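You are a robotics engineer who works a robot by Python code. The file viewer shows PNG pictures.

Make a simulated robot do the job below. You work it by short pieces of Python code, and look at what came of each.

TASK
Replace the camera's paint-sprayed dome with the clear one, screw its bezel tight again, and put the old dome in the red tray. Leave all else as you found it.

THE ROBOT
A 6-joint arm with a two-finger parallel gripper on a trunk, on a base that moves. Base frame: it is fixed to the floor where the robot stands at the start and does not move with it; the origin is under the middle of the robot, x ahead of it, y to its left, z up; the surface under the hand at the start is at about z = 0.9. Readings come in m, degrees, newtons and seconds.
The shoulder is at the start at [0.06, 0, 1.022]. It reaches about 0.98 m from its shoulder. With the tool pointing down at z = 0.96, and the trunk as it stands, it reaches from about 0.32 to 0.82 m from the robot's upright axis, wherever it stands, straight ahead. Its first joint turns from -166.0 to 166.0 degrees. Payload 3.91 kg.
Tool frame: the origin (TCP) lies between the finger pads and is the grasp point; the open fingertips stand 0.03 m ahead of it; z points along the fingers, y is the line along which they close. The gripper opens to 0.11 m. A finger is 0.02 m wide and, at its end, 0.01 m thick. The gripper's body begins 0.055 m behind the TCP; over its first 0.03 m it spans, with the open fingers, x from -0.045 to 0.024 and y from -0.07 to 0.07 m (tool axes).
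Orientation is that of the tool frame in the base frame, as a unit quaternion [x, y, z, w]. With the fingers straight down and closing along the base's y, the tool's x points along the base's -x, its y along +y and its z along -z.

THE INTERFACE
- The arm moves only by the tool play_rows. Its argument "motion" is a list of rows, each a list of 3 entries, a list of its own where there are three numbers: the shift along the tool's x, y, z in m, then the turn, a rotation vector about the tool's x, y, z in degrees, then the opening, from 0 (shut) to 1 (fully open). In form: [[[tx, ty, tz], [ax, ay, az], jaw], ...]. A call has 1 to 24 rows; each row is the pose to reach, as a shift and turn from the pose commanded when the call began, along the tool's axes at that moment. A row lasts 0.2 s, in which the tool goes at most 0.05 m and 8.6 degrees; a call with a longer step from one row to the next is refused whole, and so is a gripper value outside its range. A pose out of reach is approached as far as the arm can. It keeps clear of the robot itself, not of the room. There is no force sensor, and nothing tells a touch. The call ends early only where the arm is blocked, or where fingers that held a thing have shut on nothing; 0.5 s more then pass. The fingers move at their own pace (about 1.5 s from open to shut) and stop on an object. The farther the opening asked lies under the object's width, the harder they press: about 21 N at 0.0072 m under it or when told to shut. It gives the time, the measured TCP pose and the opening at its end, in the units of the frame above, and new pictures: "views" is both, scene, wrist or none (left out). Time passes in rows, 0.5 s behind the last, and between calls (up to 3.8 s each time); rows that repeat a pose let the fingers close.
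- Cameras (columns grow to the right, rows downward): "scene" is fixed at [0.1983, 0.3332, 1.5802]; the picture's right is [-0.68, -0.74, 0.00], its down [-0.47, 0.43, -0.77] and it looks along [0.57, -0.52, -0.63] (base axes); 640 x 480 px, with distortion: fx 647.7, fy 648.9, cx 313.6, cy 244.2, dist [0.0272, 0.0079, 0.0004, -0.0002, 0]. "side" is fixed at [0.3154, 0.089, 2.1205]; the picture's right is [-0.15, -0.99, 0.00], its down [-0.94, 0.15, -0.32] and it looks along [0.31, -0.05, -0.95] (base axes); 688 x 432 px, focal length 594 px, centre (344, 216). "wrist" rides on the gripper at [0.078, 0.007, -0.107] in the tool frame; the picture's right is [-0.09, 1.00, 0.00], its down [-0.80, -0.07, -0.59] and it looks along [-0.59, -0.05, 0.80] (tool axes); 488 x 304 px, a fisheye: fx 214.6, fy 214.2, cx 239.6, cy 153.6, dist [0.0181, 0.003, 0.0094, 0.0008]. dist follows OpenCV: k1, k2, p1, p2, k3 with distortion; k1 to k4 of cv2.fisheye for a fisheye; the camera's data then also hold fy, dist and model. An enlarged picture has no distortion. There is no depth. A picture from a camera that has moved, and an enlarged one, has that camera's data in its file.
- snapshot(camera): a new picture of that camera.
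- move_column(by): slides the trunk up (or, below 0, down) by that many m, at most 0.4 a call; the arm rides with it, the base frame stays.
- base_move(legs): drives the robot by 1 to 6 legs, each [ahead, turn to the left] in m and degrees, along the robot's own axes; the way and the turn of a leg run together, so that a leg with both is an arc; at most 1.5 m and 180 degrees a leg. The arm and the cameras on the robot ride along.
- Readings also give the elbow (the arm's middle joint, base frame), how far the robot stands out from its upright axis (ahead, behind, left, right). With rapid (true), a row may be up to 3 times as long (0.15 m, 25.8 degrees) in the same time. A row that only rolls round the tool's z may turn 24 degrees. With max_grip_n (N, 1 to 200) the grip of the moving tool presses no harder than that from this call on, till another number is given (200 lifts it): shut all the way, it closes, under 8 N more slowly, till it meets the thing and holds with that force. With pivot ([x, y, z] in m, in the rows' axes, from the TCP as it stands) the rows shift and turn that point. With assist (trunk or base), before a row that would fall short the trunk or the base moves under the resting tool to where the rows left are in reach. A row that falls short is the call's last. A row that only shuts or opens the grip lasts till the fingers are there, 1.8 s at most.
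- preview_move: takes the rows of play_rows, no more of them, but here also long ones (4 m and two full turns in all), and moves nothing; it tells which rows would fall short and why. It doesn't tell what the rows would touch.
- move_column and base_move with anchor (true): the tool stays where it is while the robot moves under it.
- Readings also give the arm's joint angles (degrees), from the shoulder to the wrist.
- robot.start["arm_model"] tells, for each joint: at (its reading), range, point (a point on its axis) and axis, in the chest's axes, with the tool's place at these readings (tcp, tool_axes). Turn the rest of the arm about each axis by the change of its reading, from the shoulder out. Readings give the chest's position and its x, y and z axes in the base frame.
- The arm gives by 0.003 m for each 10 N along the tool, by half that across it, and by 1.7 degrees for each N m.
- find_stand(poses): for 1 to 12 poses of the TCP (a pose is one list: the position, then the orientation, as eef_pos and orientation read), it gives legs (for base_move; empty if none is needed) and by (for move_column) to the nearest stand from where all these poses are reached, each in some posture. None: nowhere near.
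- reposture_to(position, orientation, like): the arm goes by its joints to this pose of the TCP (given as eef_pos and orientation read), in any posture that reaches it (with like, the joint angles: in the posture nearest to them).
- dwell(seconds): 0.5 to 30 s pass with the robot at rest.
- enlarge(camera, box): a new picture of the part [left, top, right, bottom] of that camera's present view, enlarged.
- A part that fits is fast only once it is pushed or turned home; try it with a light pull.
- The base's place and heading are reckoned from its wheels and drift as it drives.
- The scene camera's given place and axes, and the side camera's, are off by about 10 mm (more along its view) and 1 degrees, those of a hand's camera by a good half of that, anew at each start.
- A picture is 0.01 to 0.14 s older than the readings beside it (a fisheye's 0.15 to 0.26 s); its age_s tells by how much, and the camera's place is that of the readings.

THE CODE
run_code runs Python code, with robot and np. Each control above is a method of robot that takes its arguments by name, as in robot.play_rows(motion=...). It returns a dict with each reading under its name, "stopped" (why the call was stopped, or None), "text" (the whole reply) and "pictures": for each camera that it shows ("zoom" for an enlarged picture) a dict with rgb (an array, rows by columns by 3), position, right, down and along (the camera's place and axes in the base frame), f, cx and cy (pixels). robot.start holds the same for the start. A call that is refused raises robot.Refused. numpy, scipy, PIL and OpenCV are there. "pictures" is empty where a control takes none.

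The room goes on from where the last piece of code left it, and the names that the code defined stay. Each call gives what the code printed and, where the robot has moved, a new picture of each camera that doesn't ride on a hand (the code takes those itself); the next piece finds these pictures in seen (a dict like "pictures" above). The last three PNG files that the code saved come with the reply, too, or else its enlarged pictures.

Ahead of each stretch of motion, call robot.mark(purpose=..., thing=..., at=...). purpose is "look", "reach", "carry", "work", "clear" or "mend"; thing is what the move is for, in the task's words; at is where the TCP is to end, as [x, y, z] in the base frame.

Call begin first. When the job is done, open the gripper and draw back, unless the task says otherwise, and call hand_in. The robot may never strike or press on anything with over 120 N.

Request:
begin()

```text
The code runs in /workdir/runs/start0.
t: 0.0
eef_pos: [0.3982, -0.211, 1.1226]
orientation: [0.0, 1.0, 0.001, 0.0]
width: 0.11
joint angles: [31.9, 0.1, 0.0, 110.4, 0.0, 69.5, -31.9]
elbow: [0.0916, -0.0207, 1.4227]
trunk travel left (down, up): [-0.447, 0.163]
robot x, y, heading: [0.0002, 0.0001, 0.1]
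stands out: [0.452, 0.26, 0.263, 0.28]
chest position: [0.0003, -0.0006, 1.0215]
chest axes: [[1.0, 0.0001, -0.0001], [-0.0001, 1.0, 0.0], [0.0001, 0.0, 1.0]]
at 0 s; pictures: scene, side
```

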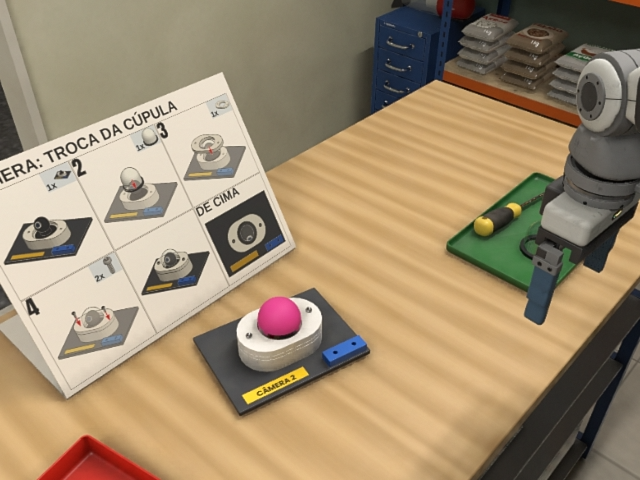

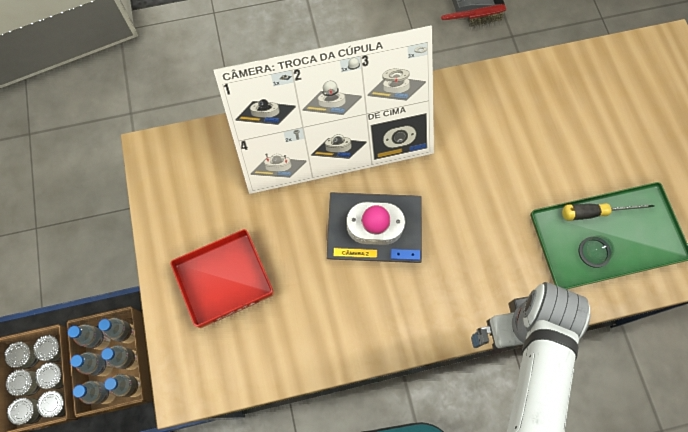

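```python
from PIL import Image
import cv2
print(robot.start.keys())
print(robot.start['arm_model'])
print(robot.start['text'])
def zoom(cam, box, name):
    r = robot.enlarge(camera=cam, box=box)
    p = r['pictures']['zoom']
    Image.fromarray(p['rgb']).save(name)
    return p
z1 = zoom('scene',[180,260,390,420],'a.png')
z2 = zoom('scene',[0,60,310,400],'b.png')
z3 = zoom('side',[315,180,435,270],'c.png')
print({k:v for k,v in z1.items() if k!='rgb'}, z1['rgb'].shape)
```

```text
dict_keys(['stopped', 'text', 't', 'eef_pos', 'orientation', 'width', 'joint angles', 'elbow', 'trunk travel left (down, up)', 'robot x, y, heading', 'stands out', 'chest position', 'chest axes', 'pictures', 'arm_model'])
{'at': [31.87, 0.11, 0.0, 110.39, 0.0, 69.51, -31.87], 'range': [[-164.0, 164.0], [-84.0, 118.0], [0.0, 0.0], [2.0, 147.0], [-164.0, 164.0], [-115.0, 115.0], [-172.0, 172.0]], 'point': [[0.06, 0.0, -0.1598], [0.0599, 0.0, 0.0002], [0.0601, -0.0001, 0.1202], [0.0927, -0.0204, 0.4001], [0.1981, -0.0859, 0.394], [0.3982, -0.2103, 0.306], [0.3982, -0.2104, 0.236]], 'axis': [[0.0001, 0.0, -1.0], [0.528, 0.8492, 0.0], [0.0, 0.0, 0.0], [0.528, 0.8492, 0.0], [0.7955, -0.4946, -0.3501], [0.528, 0.8492, 0.0], [0.0, 0.0, -1.0]], 'slides': [False, False, False, False, False, False, False], 'tcp': [0.3982, -0.2104, 0.101], 'tool_axes': [[-1.0, -0.0001, 0.0], [-0.0001, 1.0, 0.0], [0.0, 0.0, -1.0]]}
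t: 0.0
eef_pos: [0.3982, -0.211, 1.1226]
orientation: [0.0, 1.0, 0.001, 0.0]
width: 0.11
joint angles: [31.9, 0.1, 0.0, 110.4, 0.0, 69.5, -31.9]
elbow: [0.0916, -0.0207, 1.4227]
trunk travel left (down, up): [-0.447, 0.163]
robot x, y, heading: [0.0002, 0.0001, 0.1]
stands out: [0.452, 0.26, 0.263, 0.28]
chest position: [0.0003, -0.0006, 1.0215]
chest axes: [[1.0, 0.0001, -0.0001], [-0.0001, 1.0, 0.0], [0.0001, 0.0, 1.0]]
{'position': array([0.1983, 0.3332, 1.5802]), 'right': array([-0.676 , -0.7369,  0.    ]), 'down': array([-0.4676,  0.4289, -0.7729]), 'along': array([ 0.5696, -0.5225, -0.6345]), 'f': 1951.8, 'cx': 406.0, 'cy': -47.6, 'age_s': 0.075} (480, 640, 3)
at 0 s; pictures: a.png, b.png, c.png
```

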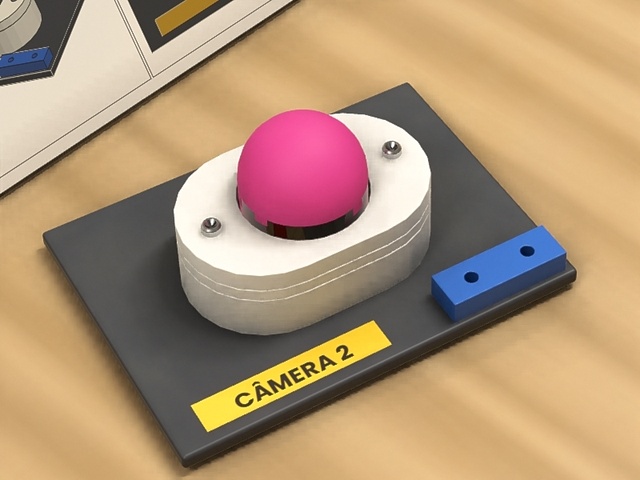

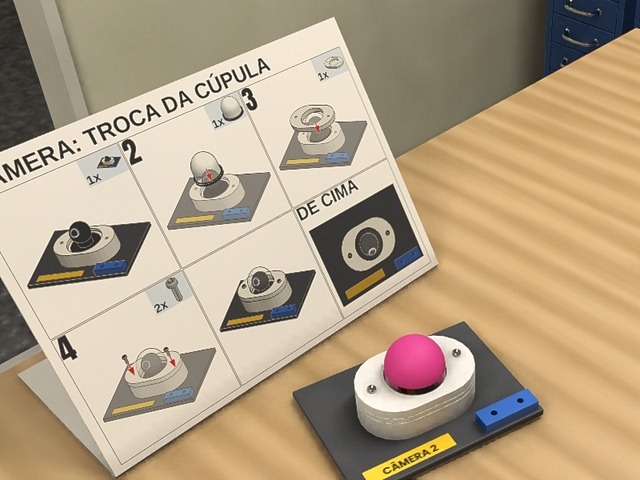

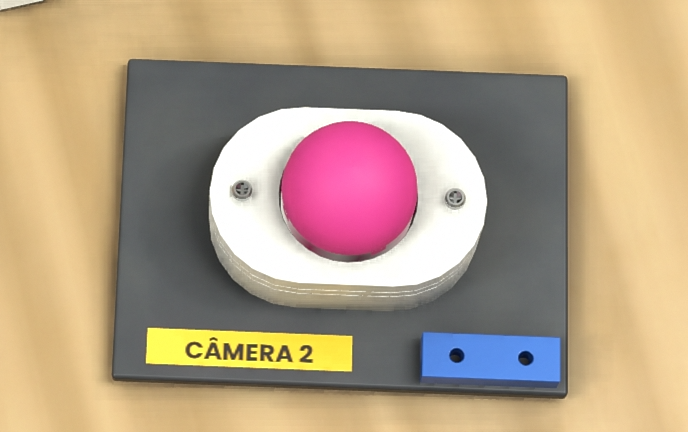

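```python
z = zoom('scene',[0,155,107,275],'a.png')
z = zoom('scene',[85,120,192,230],'b.png')
z = zoom('scene',[160,90,267,190],'c.png')
```

```text
at 0 s; pictures: a.png, b.png, c.png
```

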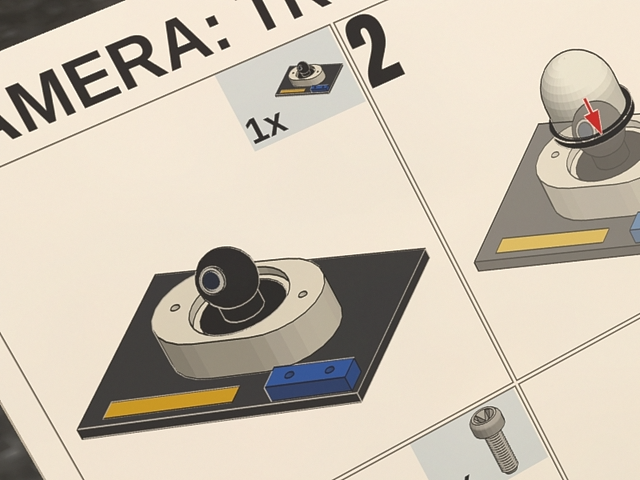

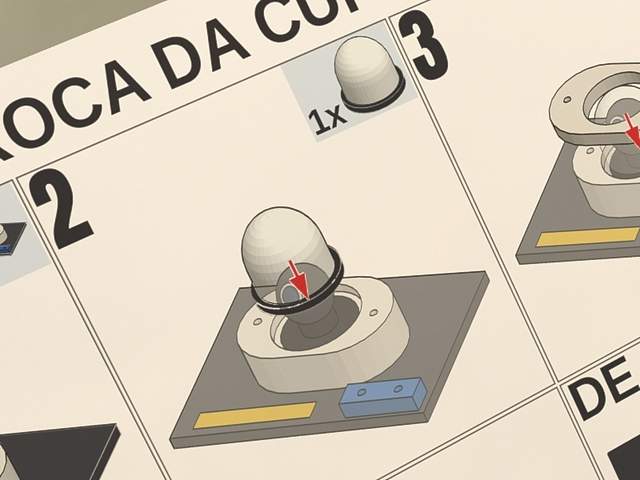

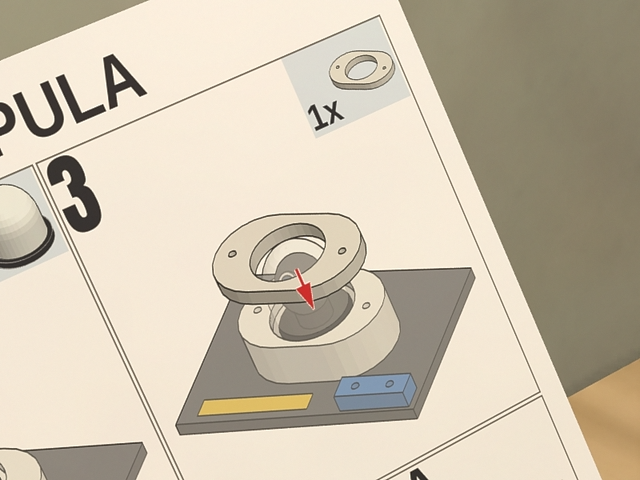

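```python
z = zoom('scene',[35,250,160,365],'a.png')
z = zoom('scene',[125,230,225,305],'b.png')
z = zoom('scene',[195,185,300,285],'c.png')
```

```text
at 0 s; pictures: a.png, b.png, c.png
```

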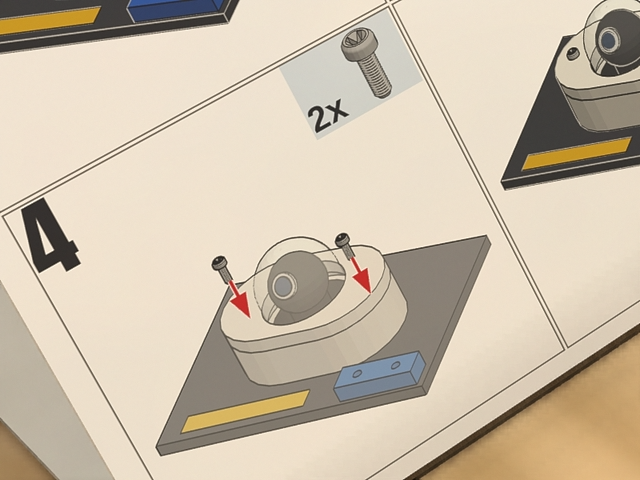

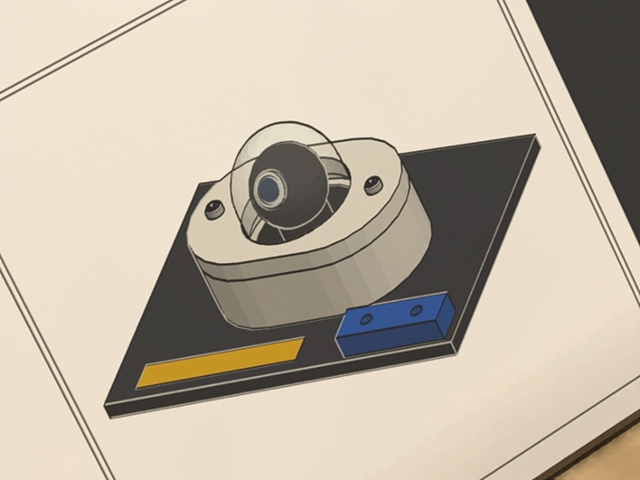

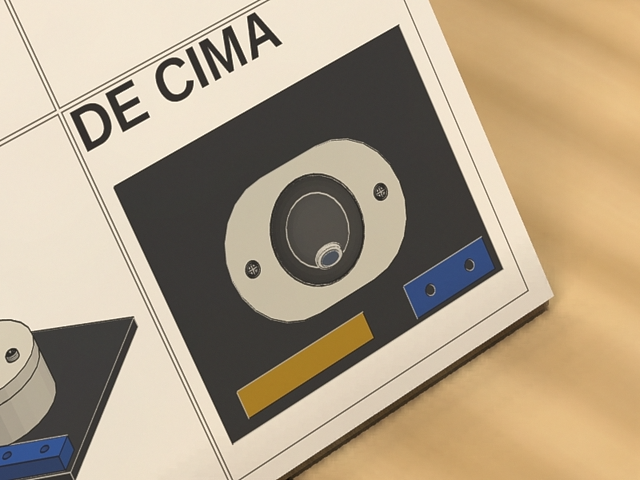

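```python
z4 = zoom('scene',[440,165,580,290],'a.png')
z5 = zoom('side',[545,185,675,280],'b.png')
w = robot.snapshot(camera='wrist')['pictures']['wrist']
Image.fromarray(w['rgb']).resize((976,608),Image.LANCZOS).save('c.png')
print({k:v for k,v in w.items() if k!='rgb'})
```

```text
{'position': array([ 0.321 , -0.2027,  1.2286]), 'right': array([ 0.0886,  0.996 , -0.0019]), 'down': array([ 0.8015, -0.0701,  0.5938]), 'along': array([ 0.5913, -0.0541, -0.8047]), 'f': 214.6, 'cx': 239.6, 'cy': 153.6, 'fy': 214.2, 'dist': array([0.0181, 0.003 , 0.0094, 0.0008]), 'model': 'fisheye', 'age_s': 0.223}
at 0 s; pictures: a.png, b.png, c.png
```

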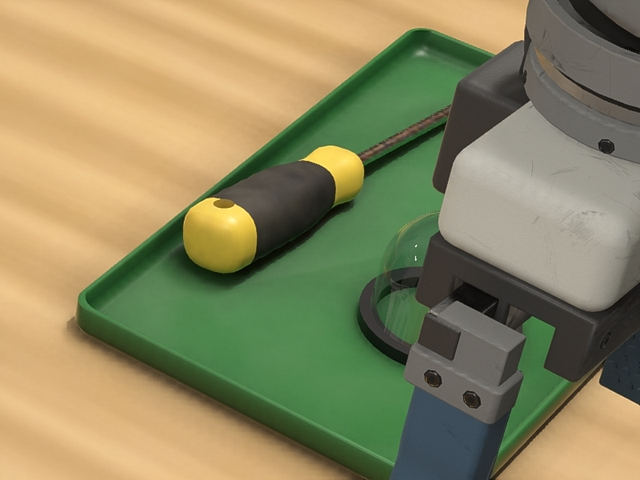

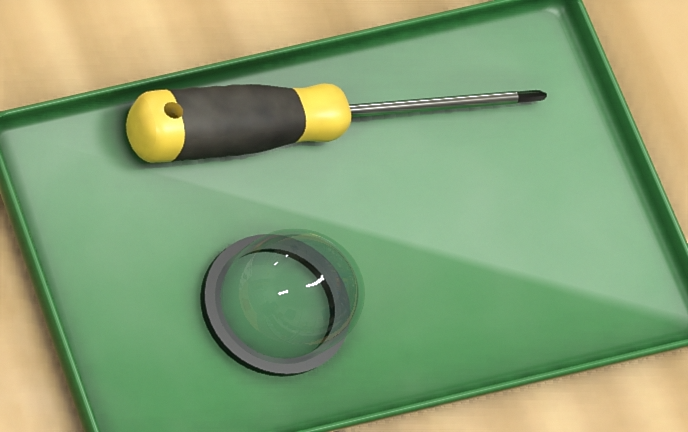

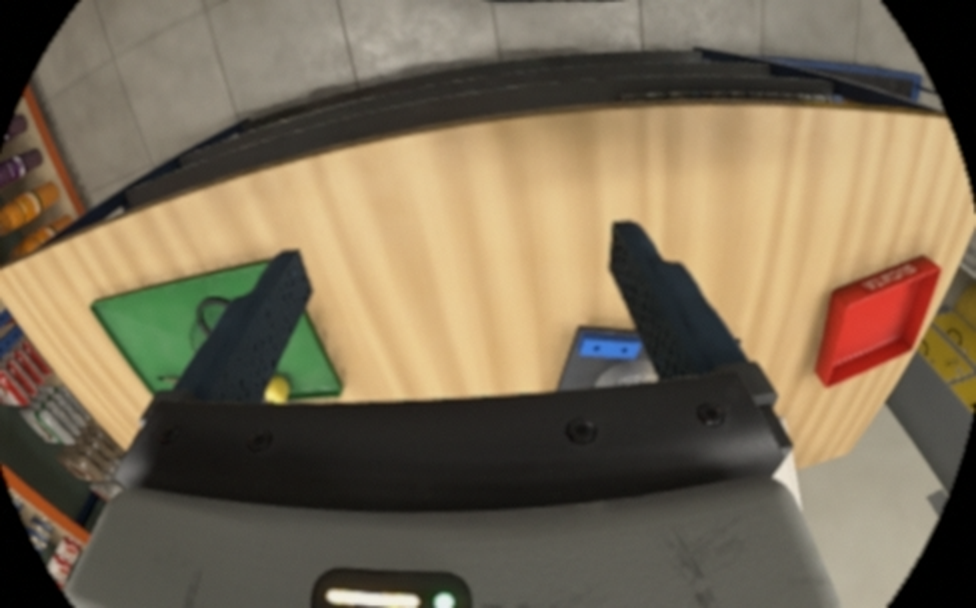

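```python
import pickle
from scipy.spatial.transform import Rotation as Rot
from scipy.optimize import least_squares
def info(p): return {k:(np.round(v,4).tolist() if isinstance(v,np.ndarray) else v) for k,v in p.items() if k!='rgb'}
zs1 = zoom('scene',[227,292,333,372],'a.png')
zs2 = zoom('side',[335,195,421,249],'b.png')
zs3 = zoom('side',[555,175,665,245],'c.png')
for p in (zs1,zs2,zs3): print(info(p))
print(info(robot.start['pictures']['scene']));print(info(robot.start['pictures']['side']))
```

```text
{'position': [0.1983, 0.3332, 1.5802], 'right': [-0.676, -0.7369, 0.0], 'down': [-0.4676, 0.4289, -0.7729], 'along': [0.5696, -0.5225, -0.6345], 'f': 3897.8, 'cx': 522.1, 'cy': -286.8, 'age_s': 0.075}
{'position': [0.3154, 0.089, 2.1205], 'right': [-0.1542, -0.988, 0.0], 'down': [-0.9375, 0.1463, -0.3158], 'along': [0.312, -0.0487, -0.9488], 'f': 4747.6, 'cx': 72.0, 'cy': 168.0, 'age_s': 0.103}
{'position': [0.3154, 0.089, 2.1205], 'right': [-0.1542, -0.988, 0.0], 'down': [-0.9375, 0.1463, -0.3158], 'along': [0.312, -0.0487, -0.9488], 'f': 3662.5, 'cx': -1297.6, 'cy': 253.0, 'age_s': 0.103}
{'position': [0.1983, 0.3332, 1.5802], 'right': [-0.676, -0.7369, 0.0], 'down': [-0.4676, 0.4289, -0.7729], 'along': [0.5696, -0.5225, -0.6345], 'f': 647.7, 'cx': 313.6, 'cy': 244.2, 'fy': 648.9, 'dist': [0.0272, 0.0079, 0.0004, -0.0002, 0.0], 'model': 'radial', 'age_s': 0.075}
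{'position': [0.3154, 0.089, 2.1205], 'right': [-0.1542, -0.988, 0.0], 'down': [-0.9375, 0.1463, -0.3158], 'along': [0.312, -0.0487, -0.9488], 'f': 593.5, 'cx': 344.0, 'cy': 216.0, 'age_s': 0.103}
at 0 s; pictures: a.png, b.png, c.png
```

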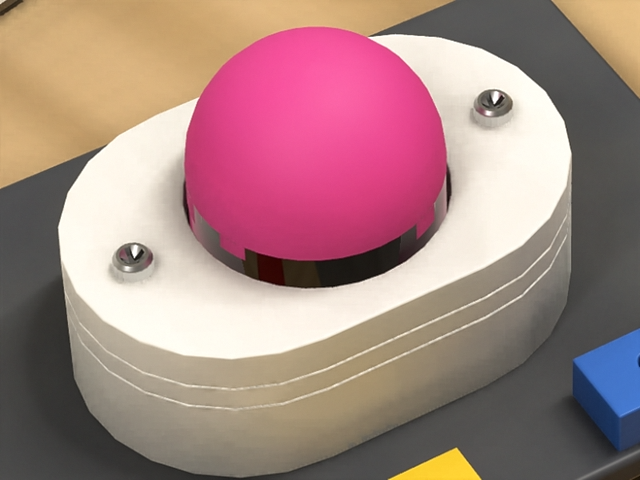

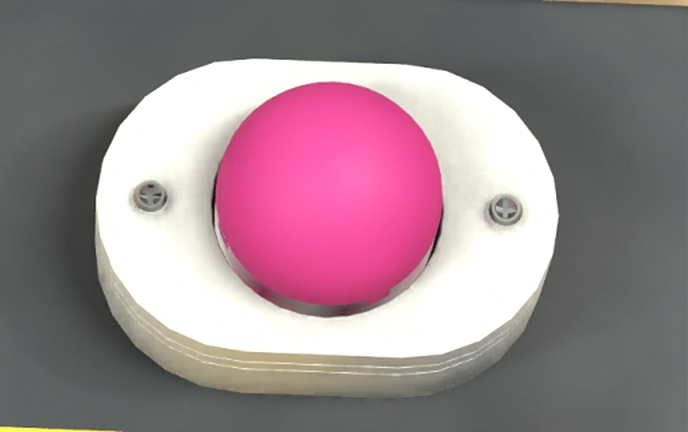

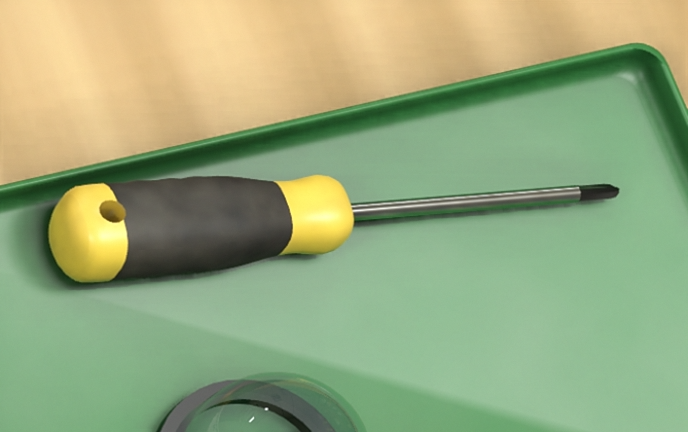

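```python
np.set_printoptions(precision=4, suppress=True)
def Rc(p):
    M=np.array([p['right'],p['down'],p['along']]).T
    u,s,vt=np.linalg.svd(M); return u@vt
def ray0(p,uv):
    d=Rc(p)@np.array([(uv[0]-p['cx'])/p['f'],(uv[1]-p['cy'])/p['f'],1.0]); return np.array(p['position']), d/np.linalg.norm(d)
def tri(rays):
    A=np.zeros((3,3));b=np.zeros(3)
    for o,d in rays:
        M=np.eye(3)-np.outer(d,d);A+=M;b+=M@o
    x=np.linalg.solve(A,b)
    return x,[round(float(np.linalg.norm(np.cross(x-o,d)))*1000,2) for o,d in rays]
def onz(r,z):
    o,d=r; return o+d*(z-o[2])/d[2]
print('L',tri([ray0(zs1,(133,253)),ray0(zs2,(150,194))]))
print('R',tri([ray0(zs1,(493,99)),ray0(zs2,(506,208))]))
print('hL',tri([ray0(z1,(471,277)),ray0(z3,(456,355))]))
print('hR',tri([ray0(z1,(527,251)),ray0(z3,(526,358))]))
for a,b in [((43,233),(128,59)),((408,83),(568,76)),((183,460),(112,377)),((577,270),(567,394))]:
    print('plate',tri([ray0(z1,a),ray0(z3,b)]))
print('hole',tri([ray0(z4,(224,203)),ray0(zs3,(112,211))]))
g1 = zoom('scene',[505,235,625,330],'a.png')
g2 = zoom('side',[455,280,570,360],'b.png')
g3 = zoom('wrist',[100,80,380,220],'c.png'); print(info(g3))
```

```text
L (array([0.6853, 0.0072, 0.9542]), [4.64, 4.64])
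R (array([ 0.6676, -0.0826,  0.9536]), [4.31, 4.31])
hL (array([ 0.6057, -0.0738,  0.9237]), [4.28, 4.28])
hR (array([ 0.6   , -0.1034,  0.9231]), [4.07, 4.07])
plate (array([0.769 , 0.0447, 0.9079]), [5.28, 5.28])
plate (array([ 0.731 , -0.1508,  0.9052]), [4.56, 4.56])
plate (array([0.6224, 0.0743, 0.9112]), [4.43, 4.43])
plate (array([ 0.5841, -0.1199,  0.9112]), [4.17, 4.17])
hole (array([ 0.6431, -0.4545,  0.9316]), [4.07, 4.07])
{'position': [0.321, -0.2027, 1.2286], 'right': [0.0886, 0.996, -0.0019], 'down': [0.8015, -0.0701, 0.5938], 'along': [0.5913, -0.0541, -0.8047], 'f': 309.0, 'cx': 242.9, 'cy': 250.6, 'age_s': 0.223}
at 0 s; pictures: a.png, b.png, c.png
```

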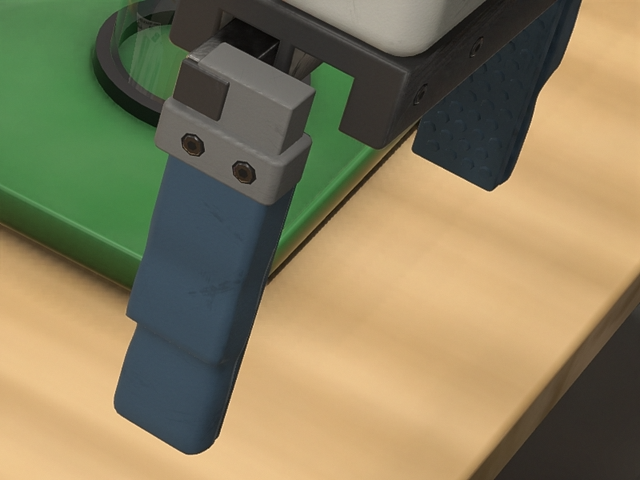

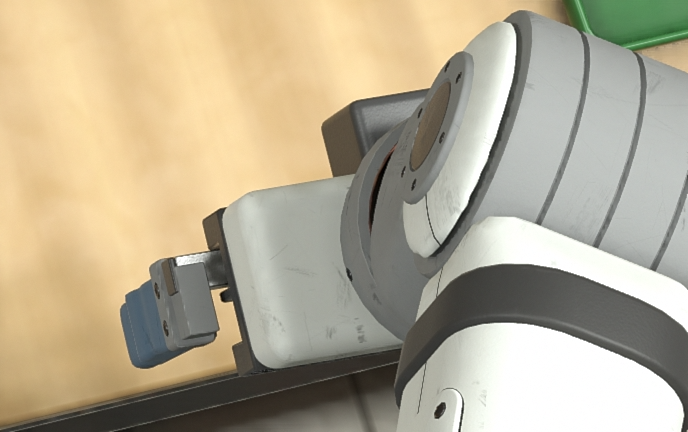

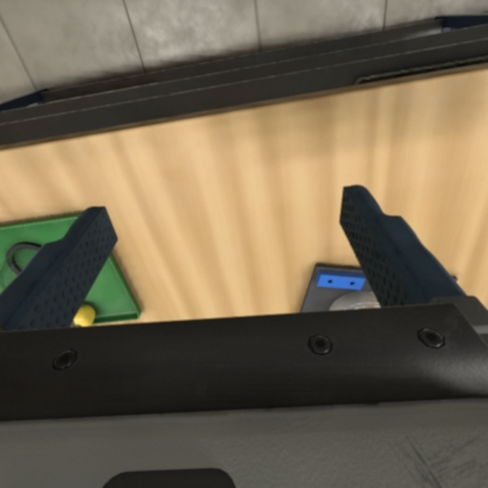

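```python
from PIL import ImageDraw
ST={'last':robot.start}
PICS=[]
def pose(r=None):
    r=r or ST['last']; return np.array(r['eef_pos'],float), Rot.from_quat(r['orientation']).as_matrix()
CORR={'scene':np.zeros(6),'side':np.zeros(6),'wrist':np.zeros(6)}
def campose(p,corr=None):
    c=(corr or CORR)[p['cam']]
    R=p['R0']; return p['o0']+R@c[:3], R@Rot.from_rotvec(c[3:]).as_matrix()
def reg(p,cam):
    p=dict(p);p['cam']=cam;p['R0']=Rc(p);p['o0']=np.array(p['position'],float);p['tp'],p['tR']=pose();p['w']=ST['last']['width'];p['id']=len(PICS);PICS.append(p);return p
def proj(p,X,corr=None):
    o,R=campose(p,corr); c=(np.asarray(X,float)-o)@R
    x=c[...,0]/c[...,2];y=c[...,1]/c[...,2]
    if p.get('model')=='fisheye':
        r=np.hypot(x,y)+1e-12;th=np.arctan(r);k=p['dist'];td=th*(1+k[0]*th**2+k[1]*th**4+k[2]*th**6+k[3]*th**8);x=x*td/r;y=y*td/r
    elif p.get('model')=='radial':
        k=p['dist'];r2=x*x+y*y;s=1+k[0]*r2+k[1]*r2*r2
        x,y=x*s+2*k[2]*x*y+k[3]*(r2+2*x*x),y*s+k[2]*(r2+2*y*y)+2*k[3]*x*y
    return np.stack([p['cx']+p['f']*x,p['cy']+p.get('fy',p['f'])*y],-1)
def ray(p,uv):
    o,R=campose(p);d=R@np.array([(uv[0]-p['cx'])/p['f'],(uv[1]-p['cy'])/p['f'],1.0]);return o,d/np.linalg.norm(d)
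def snap(cam): return reg(robot.snapshot(camera=cam)['pictures'][cam],cam)
SZ={'scene':(640,480),'side':(688,432),'wrist':(488,304)}
def zat(cam,X,k=6):
    s=snap(cam);u,v=proj(s,X);W,H=SZ[cam]
    w,h=W/k,H/k
    if cam=='wrist': h=w
    l=min(max(u-w/2,0),W-w);t=min(max(v-h/2,0),H-h)
    return reg(robot.enlarge(camera=cam,box=[int(round(l)),int(round(t)),int(round(l+w)),int(round(t+h))])['pictures']['zoom'],cam)
def crop(p,c,half=40,sc=4,marks=(),gain=1.0,step=None):
    c=np.round(np.asarray(c)).astype(int);l,t=int(c[0]-half),int(c[1]-half)
    a=p['rgb']
    if gain!=1: a=(255*(a/255.)**(1/gain)).astype(np.uint8)
    im=Image.fromarray(a).crop((l,t,l+2*half,t+2*half)).resize((int(2*half*sc),int(2*half*sc)),Image.BICUBIC)
    d=ImageDraw.Draw(im);step=step or (10 if sc>=4 else 20 if sc>=2 else 50)
    for u in range((l//step+1)*step,l+2*half,step):
        x=(u-l+.5)*sc;d.line([x,0,x,6],fill=(255,0,0));d.text((x-8,7),str(u),fill=(255,0,0))
        for v in range((t//step+1)*step,t+2*half,step):
            y=(v-t+.5)*sc;d.point([x,y],fill=(0,255,255))
    for v in range((t//step+1)*step,t+2*half,step):
        y=(v-t+.5)*sc;d.line([0,y,6,y],fill=(255,0,0));d.text((7,y-5),str(v),fill=(255,0,0))
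    for m in marks:
        x,y=(m[0]-l+.5)*sc,(m[1]-t+.5)*sc;d.line([x-4,y,x+4,y],fill=(0,255,0));d.line([x,y-4,x,y+4],fill=(0,255,0))
    d.text((im.width-70,im.height-12),'%s #%d'%(p['cam'],p['id']),fill=(255,0,255))
    return im
def sheet(ims,name,cols=3):
    w=max(i.width for i in ims);h=max(i.height for i in ims);cols=min(cols,len(ims));rows=-(-len(ims)//cols)
    S=Image.new('RGB',(cols*w,rows*h))
    for k,i in enumerate(ims):S.paste(i,((k%cols)*w,(k//cols)*h))
    S.save(name)
def full(p,name=None,marks=()):
    im=Image.fromarray(p['rgb']).copy();d=ImageDraw.Draw(im)
    for m in marks:
        x,y=m;d.line([x-4,y,x+4,y],fill=(0,255,0));d.line([x,y-4,x,y+4],fill=(0,255,0))
    d.text((im.width-70,im.height-12),'%s #%d'%(p['cam'],p['id']),fill=(255,0,255))
    if name: im.save(name)
    return im
z1=reg(z1,'scene');z3=reg(z3,'side');zs1=reg(zs1,'scene');zs2=reg(zs2,'side');zs3=reg(zs3,'side');z4=reg(z4,'scene');z5=reg(z5,'side')
g1=reg(g1,'scene');g2=reg(g2,'side');g3=reg(g3,'wrist')
wa=zat('wrist',[0.603,-0.088,0.923],6); wb=zat('wrist',[0.3982,-0.151,1.0926],6); wc=zat('wrist',[0.3982,-0.271,1.0926],6)
sheet([full(wa),full(wb),full(wc)],'a.png')
sa=reg(robot.enlarge(camera='scene',box=[0,60,310,400])['pictures']['zoom'],'scene')
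sb=reg(robot.enlarge(camera='side',box=[200,15,450,200])['pictures']['zoom'],'side')
sheet([full(sa),full(sb)],'b.png')
sheet([crop(zs1,(133,255)),crop(zs1,(493,102)),crop(g1,(217,158),40),crop(zs2,(150,195)),crop(zs2,(506,208)),crop(g2,(160,310),40)],'c.png')
```

```text
at 0 s; pictures: a.png, b.png, c.png
```

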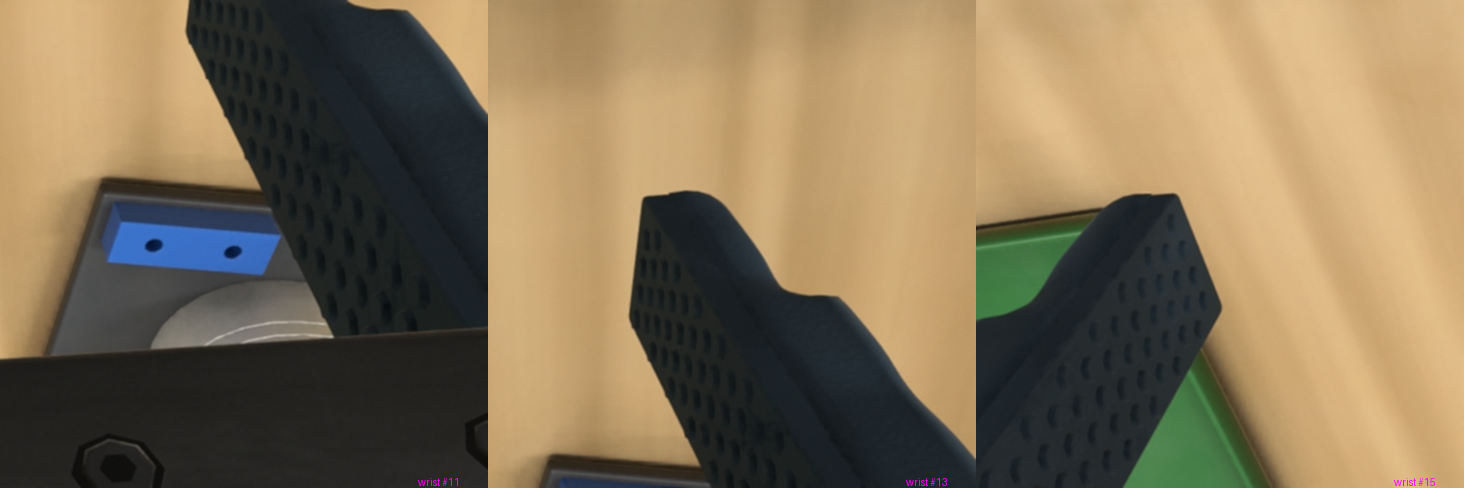

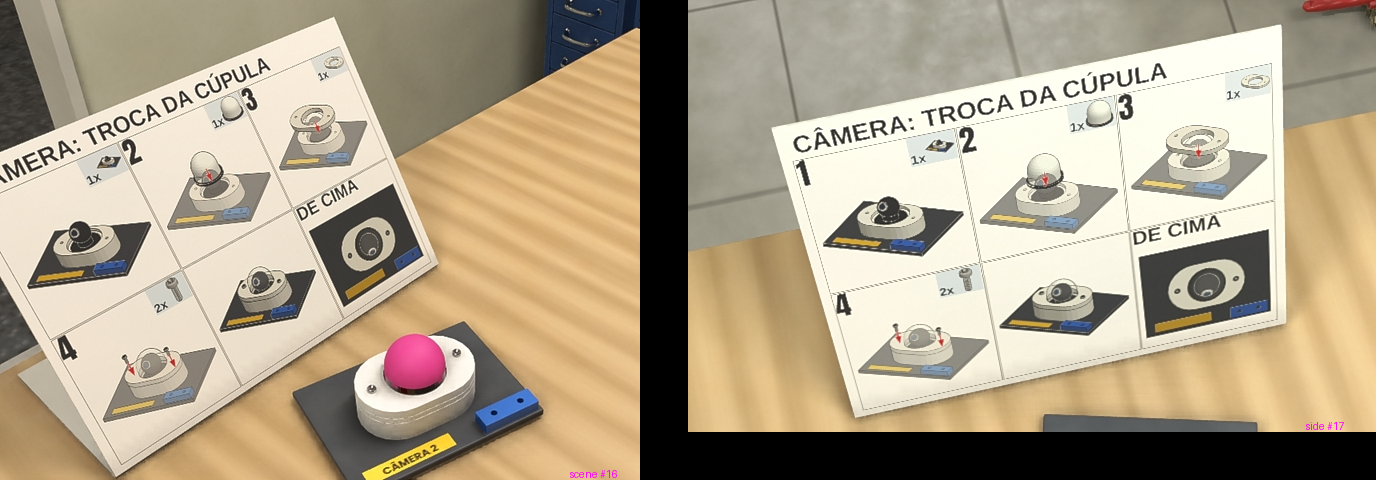

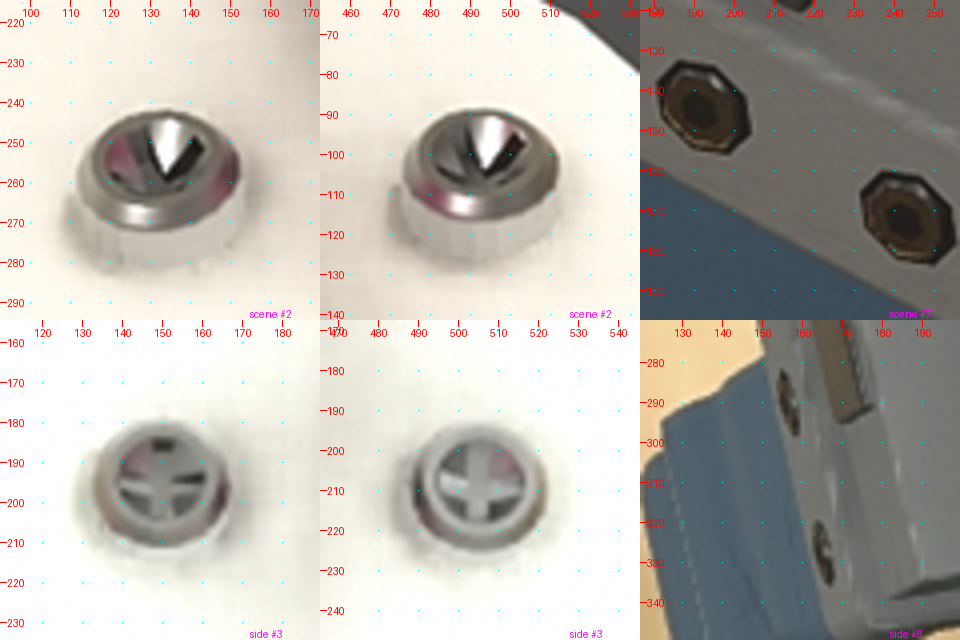

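```python
OBS=[]  # (pic, name, uv, sigma_px)
PT={}   # name -> xyz (world, or tool if name starts with 't_', finger if 'f+'/'f-')
PRI={}  # name -> (xyz, sigma3)
CONS=[] # functions of PT -> residual list
def ob(p,name,uv,s=1.0): OBS.append((p,name,np.array(uv,float),s))
def wpt(p,name,P):
    x=P[name]
    if name.startswith('t_'): return p['tp']+p['tR']@x
    return x
def wpt(p,name,P):
    if name[:2] in('f+','f-'):
        x=P['f'+name[2:]].copy(); x[1]+=p['w']/2
        if name[1]=='-': x[1]*=-1
        return p['tp']+p['tR']@x
    x=P[name]
    if name.startswith('t_'): return p['tp']+p['tR']@x
    return x
def key(n): return 'f'+n[2:] if n[:2] in('f+','f-') else n
def BA(verbose=True):
    names=sorted({key(o[1]) for o in OBS})
    for n in names:
        if n not in PT:
            rs=[ray(o[0],o[2]) for o in OBS if o[1]==n]
            if n.startswith('t_'):
                ps=[o[0] for o in OBS if o[1]==n]
                rs=[(p['tR'].T@(o-p['tp']),p['tR'].T@d) for p,(o,d) in zip(ps,rs)]
            PT[n]=tri(rs)[0]
    cams=['scene','side','wrist']
    # per robot-state pose noise
    sk=lambda p:tuple(np.round(p['tp'],5))+tuple(np.round(p['tR'][:,0],4))
    states=sorted({sk(o[0]) for o in OBS if o[0]['cam']=='wrist' or o[1][:2] in('t_','f+','f-')})
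    si={s:i for i,s in enumerate(states)}
    osi=[si.get(sk(o[0])) for o in OBS]
    n0=18+3*len(names)
    def unpack(x):
        C={c:x[6*i:6*i+6] for i,c in enumerate(cams)};P=dict(PT);P.update({n:x[18+3*i:21+3*i] for i,n in enumerate(names)});return C,P,x[n0:].reshape(-1,6)
    def res(x,sep=False):
        C,P,E=unpack(x);r=[]
        for (p,n,uv,s),k in zip(OBS,osi):
            X=wpt(p,n,P);ontool=n[:2] in('t_','f+','f-')
            if k is not None and ontool!=(p['cam']=='wrist'):
                e=E[k];dX=e[:3]+np.cross(e[3:],X-p['tp']);X=X+dX if ontool else X-dX
            r.append((proj(p,X,C)-uv)/s)
        if sep: return r
        for c in cams:
            f=.6 if c=='wrist' else 1
            r.append(C[c]/(f*np.array([.007,.007,.012,.012,.012,.012])))
        for n,(v,s) in PRI.items(): r.append((P[n]-v)/s)
        for c in CONS: r.append(np.atleast_1d(c(P)))
        r.append((E/np.array([.0004]*3+[.0015]*3)).ravel())
        return np.concatenate(r)
    x0=np.concatenate([CORR[c] for c in cams]+[PT[n] for n in names]+[np.zeros(6*len(states))])
    s=least_squares(res,x0,x_scale=1e-3,loss='soft_l1',f_scale=2.0)
    C,P,E=unpack(s.x)
    for c in cams: CORR[c]=C[c].copy()
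    for n in names: PT[n]=P[n].copy()
    cov=np.linalg.pinv(s.jac.T@s.jac);sd=np.sqrt(np.diag(cov))
    if verbose:
        for i,c in enumerate(cams): print(c,CORR[c][:3]*1000,np.degrees(CORR[c][3:]))
        for i,n in enumerate(names): print(n,PT[n],np.round(sd[18+3*i:21+3*i]*1000,1))
        for o,r in zip(OBS,res(s.x,True)):
            if np.abs(r).max()>2: print('  big',o[0]['cam'],o[0]['id'],o[1],r*o[3])
        print('cost',s.cost)
ob(zs1,'L',(133.3,253.5));ob(zs2,'L',(150,193.5));ob(zs1,'R',(493,100));ob(zs2,'R',(505.6,207.3))
ob(z1,'hL',(471,277));ob(z3,'hL',(456,355));ob(z1,'hR',(527,251));ob(z3,'hR',(526,358));ob(wa,'hL',(233,252));ob(wa,'hR',(153.5,245))
for n,a,b in [('p1',(43,233),(128,59)),('p2',(408,83),(568,76)),('p3',(183,460),(112,377)),('p4',(577,270),(567,394))]:
    ob(z1,n,a,2.5);ob(z3,n,b,2.5)
for n,a,b in [('y1',(191,406),(147,328)),('y2',(375,320),(352,336)),('y3',(392,343),(352,371)),('y4',(207,431),(146,363))]:
    ob(z1,n,a,1);ob(z3,n,b,1)
for n,a,b in [('s1',(333,17),(1281-688,25)),('s2',(118,474),(856-688,417)),('s3',(438,265),(1285-688,323)),('s4',(293,208),(1131-688,231)),('s5',(183,266),(982-688,262))]:
    ob(sa,n,a,1.5);ob(sb,n,b,1.5)
ob(z4,'sdhole',(224,203),3);ob(zs3,'sdhole',(112,211),3)
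PT['fb1']=np.array([-.006,.07,-.04]);PT['fb2']=np.array([.006,.07,-.04])
ob(g1,'f+b1',(192.3,144.7));ob(g1,'f+b2',(243.3,172.3));ob(g2,'f+b1',(156.3,290));ob(g2,'f+b2',(165.2,327.7))
PT['fc1']=np.array([-.01,0,.03]);PT['fc2']=np.array([.01,0,.03])
PRI['fc1']=(np.array([-.01,0,.03]),np.array([.0007,.0003,.0005]));PRI['fc2']=(np.array([.01,0,.03]),np.array([.0007,.0003,.0005]))
ob(wb,'f+c2',(643-488,197),1.5);ob(wb,'f+c1',(629-488,317),1.5);ob(wc,'f-c2',(1176-976,194),1.5);ob(wc,'f-c1',(1222-976,308),1.5)
ob(g1,'f-c1',(412,151),2);ob(g1,'f-c2',(493,192),2)
CONS.append(lambda P:[(P['fb1'][0]+P['fb2'][0])/.0003,(P['fb1'][1]-P['fb2'][1])/.0001,(P['fb1'][2]-P['fb2'][2])/.0001,(P['fc1'][0]+P['fc2'][0])/.0002,(P['fc1'][1]-P['fc2'][1])/.0001,(P['fc1'][2]-P['fc2'][2])/.0001])
CONS.append(lambda P:[(P['L'][2]-P['R'][2])/.0002,(P['hL'][2]-P['hR'][2])/.0001,(P['s2'][2]-P['s3'][2])/.0005]+[(P[n][2]-P['y1'][2])/.0001 for n in('y2','y3','y4')]+[(P[n][2]-P['y1'][2])/.0006 for n in('p1','p2','p3','p4')])
BA()
```

```text
scene [-3.7491  4.7165  0.2956] [ 0.5534 -0.2262  0.1653]
side [0.2212 3.     7.6806] [0.2771 0.1909 0.0782]
wrist [ 6.9271 -0.6757  8.026 ] [0.0666 0.3273 0.2398]
L [0.6921 0.0055 0.952 ] [3.5 2.4 3.2]
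R [ 0.6741 -0.0842  0.952 ] [3.3 1.9 3.2]
fb1 [-0.0055  0.0154 -0.047 ] [0.2 2.  2. ]
fb2 [ 0.0055  0.0154 -0.047 ] [0.2 2.  2. ]
fc1 [-0.0094  0.0001  0.03  ] [0.2 0.2 0.4]
fc2 [0.0094 0.0001 0.03  ] [0.2 0.2 0.4]
hL [ 0.6129 -0.076   0.9204] [2.8 1.8 3.4]
hR [ 0.6069 -0.1054  0.9204] [2.8 1.7 3.4]
p1 [0.7745 0.0435 0.9089] [4.7 3.1 3.8]
p2 [ 0.7356 -0.1509  0.9088] [4.3 2.1 3.8]
p3 [0.6292 0.0728 0.9088] [3.2 3.  3.8]
p4 [ 0.5909 -0.1218  0.9089] [2.8 1.9 3.8]
s1 [ 0.9834 -0.1879  1.1611] [6.9 3.2 4. ]
s2 [0.8018 0.2159 0.9029] [5.6 4.7 5.3]
s3 [ 0.8328 -0.1981  0.9029] [5.7 2.9 5.3]
s4 [ 0.8905 -0.0536  1.0227] [6.  3.1 4.5]
s5 [0.8784 0.08   1.0265] [5.8 3.7 4.4]
sdhole [ 0.6483 -0.4545  0.9336] [4.2 4.4 5.3]
y1 [0.6487 0.054  0.9089] [3.3 2.8 3.7]
y2 [ 0.6311 -0.0344  0.9089] [3.  2.1 3.7]
y3 [ 0.6159 -0.0314  0.9089] [2.9 2.1 3.7]
y4 [0.6335 0.0569 0.9089] [3.2 2.8 3.7]
cost 8.565520865807642
at 0 s; pictures: none, as the robot has not moved
```

```python
for n,uv in [('butt',(49,236)),('tip',(620,190)),('neck',(353,212)),('black0',(580,193)),('w1a',(95,184)),('w1b',(100,282)),('w2a',(205,177)),('w2b',(210,272)),('w3a',(285,181)),('w3b',(290,253)),('w4a',(322,175)),('w4b',(326,253))]:
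    print(n,onz(ray(zs3,uv),0.919))
print('neck',tri([ray(zs3,(353,212)),ray(z4,(358,160))]))
# shaft point in scene
o,d=ray(z4,(448,116)); o2,d2=ray(zs3,(353,212)); _,d3=ray(zs3,(620,190)); n=np.cross(d2,d3); print('shaft',o+d*((o2-o)@n)/(d@n))
o,d=ray(z4,(365,156)); print('shaft',o+d*((o2-o)@n)/(d@n))
sd0=snap('side')
for n,uv,z in [('g1',(531,211),.918),('g2',(660,182),.918),('g3',(559,289),.918),('r1',(171,263),.93),('r2',(246,229),.93),('r3',(273,293),.93),('r4',(197,327),.93),('t1',(157,428),.9),('t2',(687,302),.9),('t3',(121,133),.9)]:
    print(n,onz(ray(sd0,uv),z))
a=zat('scene',[0.64,-0.485,0.92]);b=zat('side',[0.64,-0.485,0.92],10);c=zat('side',[0.63,-0.62,0.92],14);d=zat('side',[0.56,-0.48,0.92],10)
sheet([full(a),full(b),full(c),full(d)],'a.png',2)
sda,sdb,sdc,dm=a,b,c,d
```

```text
butt [ 0.6469 -0.4372  0.919 ]
tip [ 0.6324 -0.6375  0.919 ]
neck [ 0.639  -0.5435  0.919 ]
black0 [ 0.6335 -0.6234  0.919 ]
w1a [ 0.6629 -0.4582  0.919 ]
w1b [ 0.628 -0.45   0.919]
w2a [ 0.6594 -0.4966  0.919 ]
w2b [ 0.6256 -0.4884  0.919 ]
w3a [ 0.6537 -0.5236  0.919 ]
w3b [ 0.628  -0.5176  0.919 ]
w4a [ 0.6538 -0.537   0.919 ]
w4b [ 0.626  -0.5299  0.919 ]
neck (array([ 0.6384, -0.5444,  0.9182]), [0.94, 0.94])
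shaft [ 0.6376 -0.6235  0.9054]
shaft [ 0.6396 -0.5547  0.9145]
g1 [ 0.6624 -0.3732  0.918 ]
g2 [ 0.6836 -0.667   0.918 ]
g3 [ 0.4897 -0.3865  0.918 ]
r1 [0.6642 0.3887 0.93  ]
r2 [0.7129 0.2295 0.93  ]
r3 [0.5699 0.1899 0.93  ]
r4 [0.5258 0.3463 0.93  ]
t1 [0.3504 0.4438 0.9   ]
t2 [ 0.4249 -0.6469  0.9   ]
t3 [0.9935 0.4884 0.9   ]
at 0 s; pictures: a.png
```

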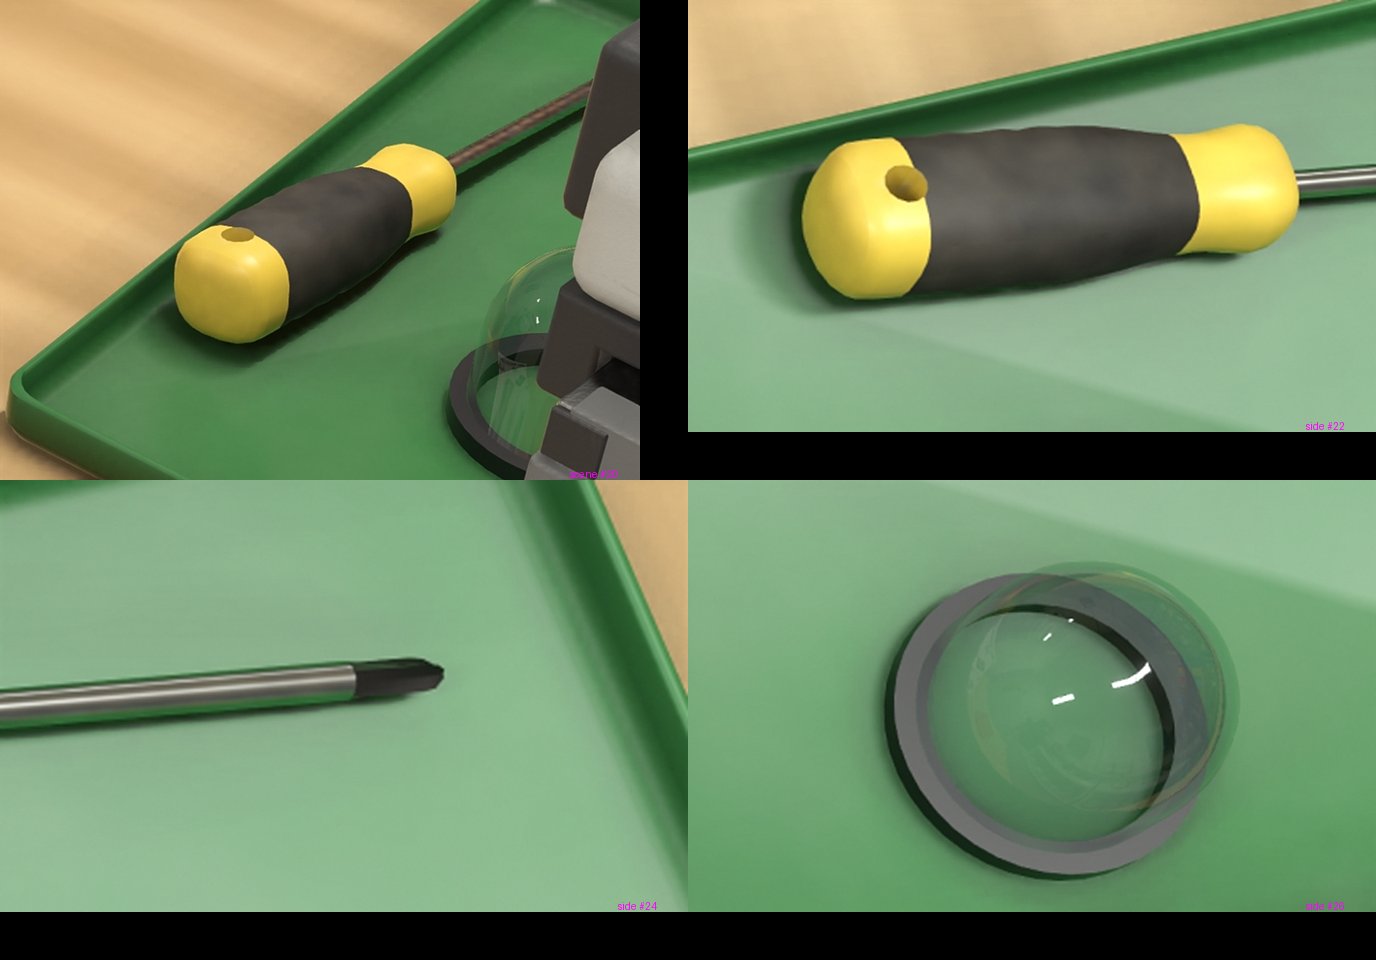

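```python
def plane(p,a,b):
    o,d1=ray(p,a);_,d2=ray(p,b);n=np.cross(d1,d2);n/=np.linalg.norm(n);return n,n@o
def line_at_y(pl1,pl2,y):
    A=np.array([pl1[0],pl2[0],[0,1,0]]);return np.linalg.solve(A,[pl1[1],pl2[1],y])
p1=plane(zs3,(0,187),(620,45));p2=plane(sda,(17,372),(475,0))
for y in(-.4,-.45,-.49,-.55,-.62):print('rim',line_at_y(p1,p2,y))
p1=plane(zs3,(95,233),(620,190));p2=plane(sda,(232,285),(590,92))
for y in(-.45,-.49,-.55,-.64):print('axis',line_at_y(p1,p2,y))
sheet([crop(sda,(60,390),70,3),crop(sda,(240,280),80,3),crop(sda,(520,130),80,3),crop(sdb,(190,200),120,2),crop(sdb,(400,160),120,2),crop(sdb,(570,160),120,2)],'a.png')
```

```text
rim [ 0.6663 -0.4     0.9141]
rim [ 0.67   -0.45    0.9146]
rim [ 0.6729 -0.49    0.915 ]
rim [ 0.6773 -0.55    0.9156]
rim [ 0.6825 -0.62    0.9163]
axis [ 0.6459 -0.45    0.9184]
axis [ 0.6438 -0.49    0.9161]
axis [ 0.6406 -0.55    0.9127]
axis [ 0.6358 -0.64    0.9075]
at 0 s; pictures: a.png
```

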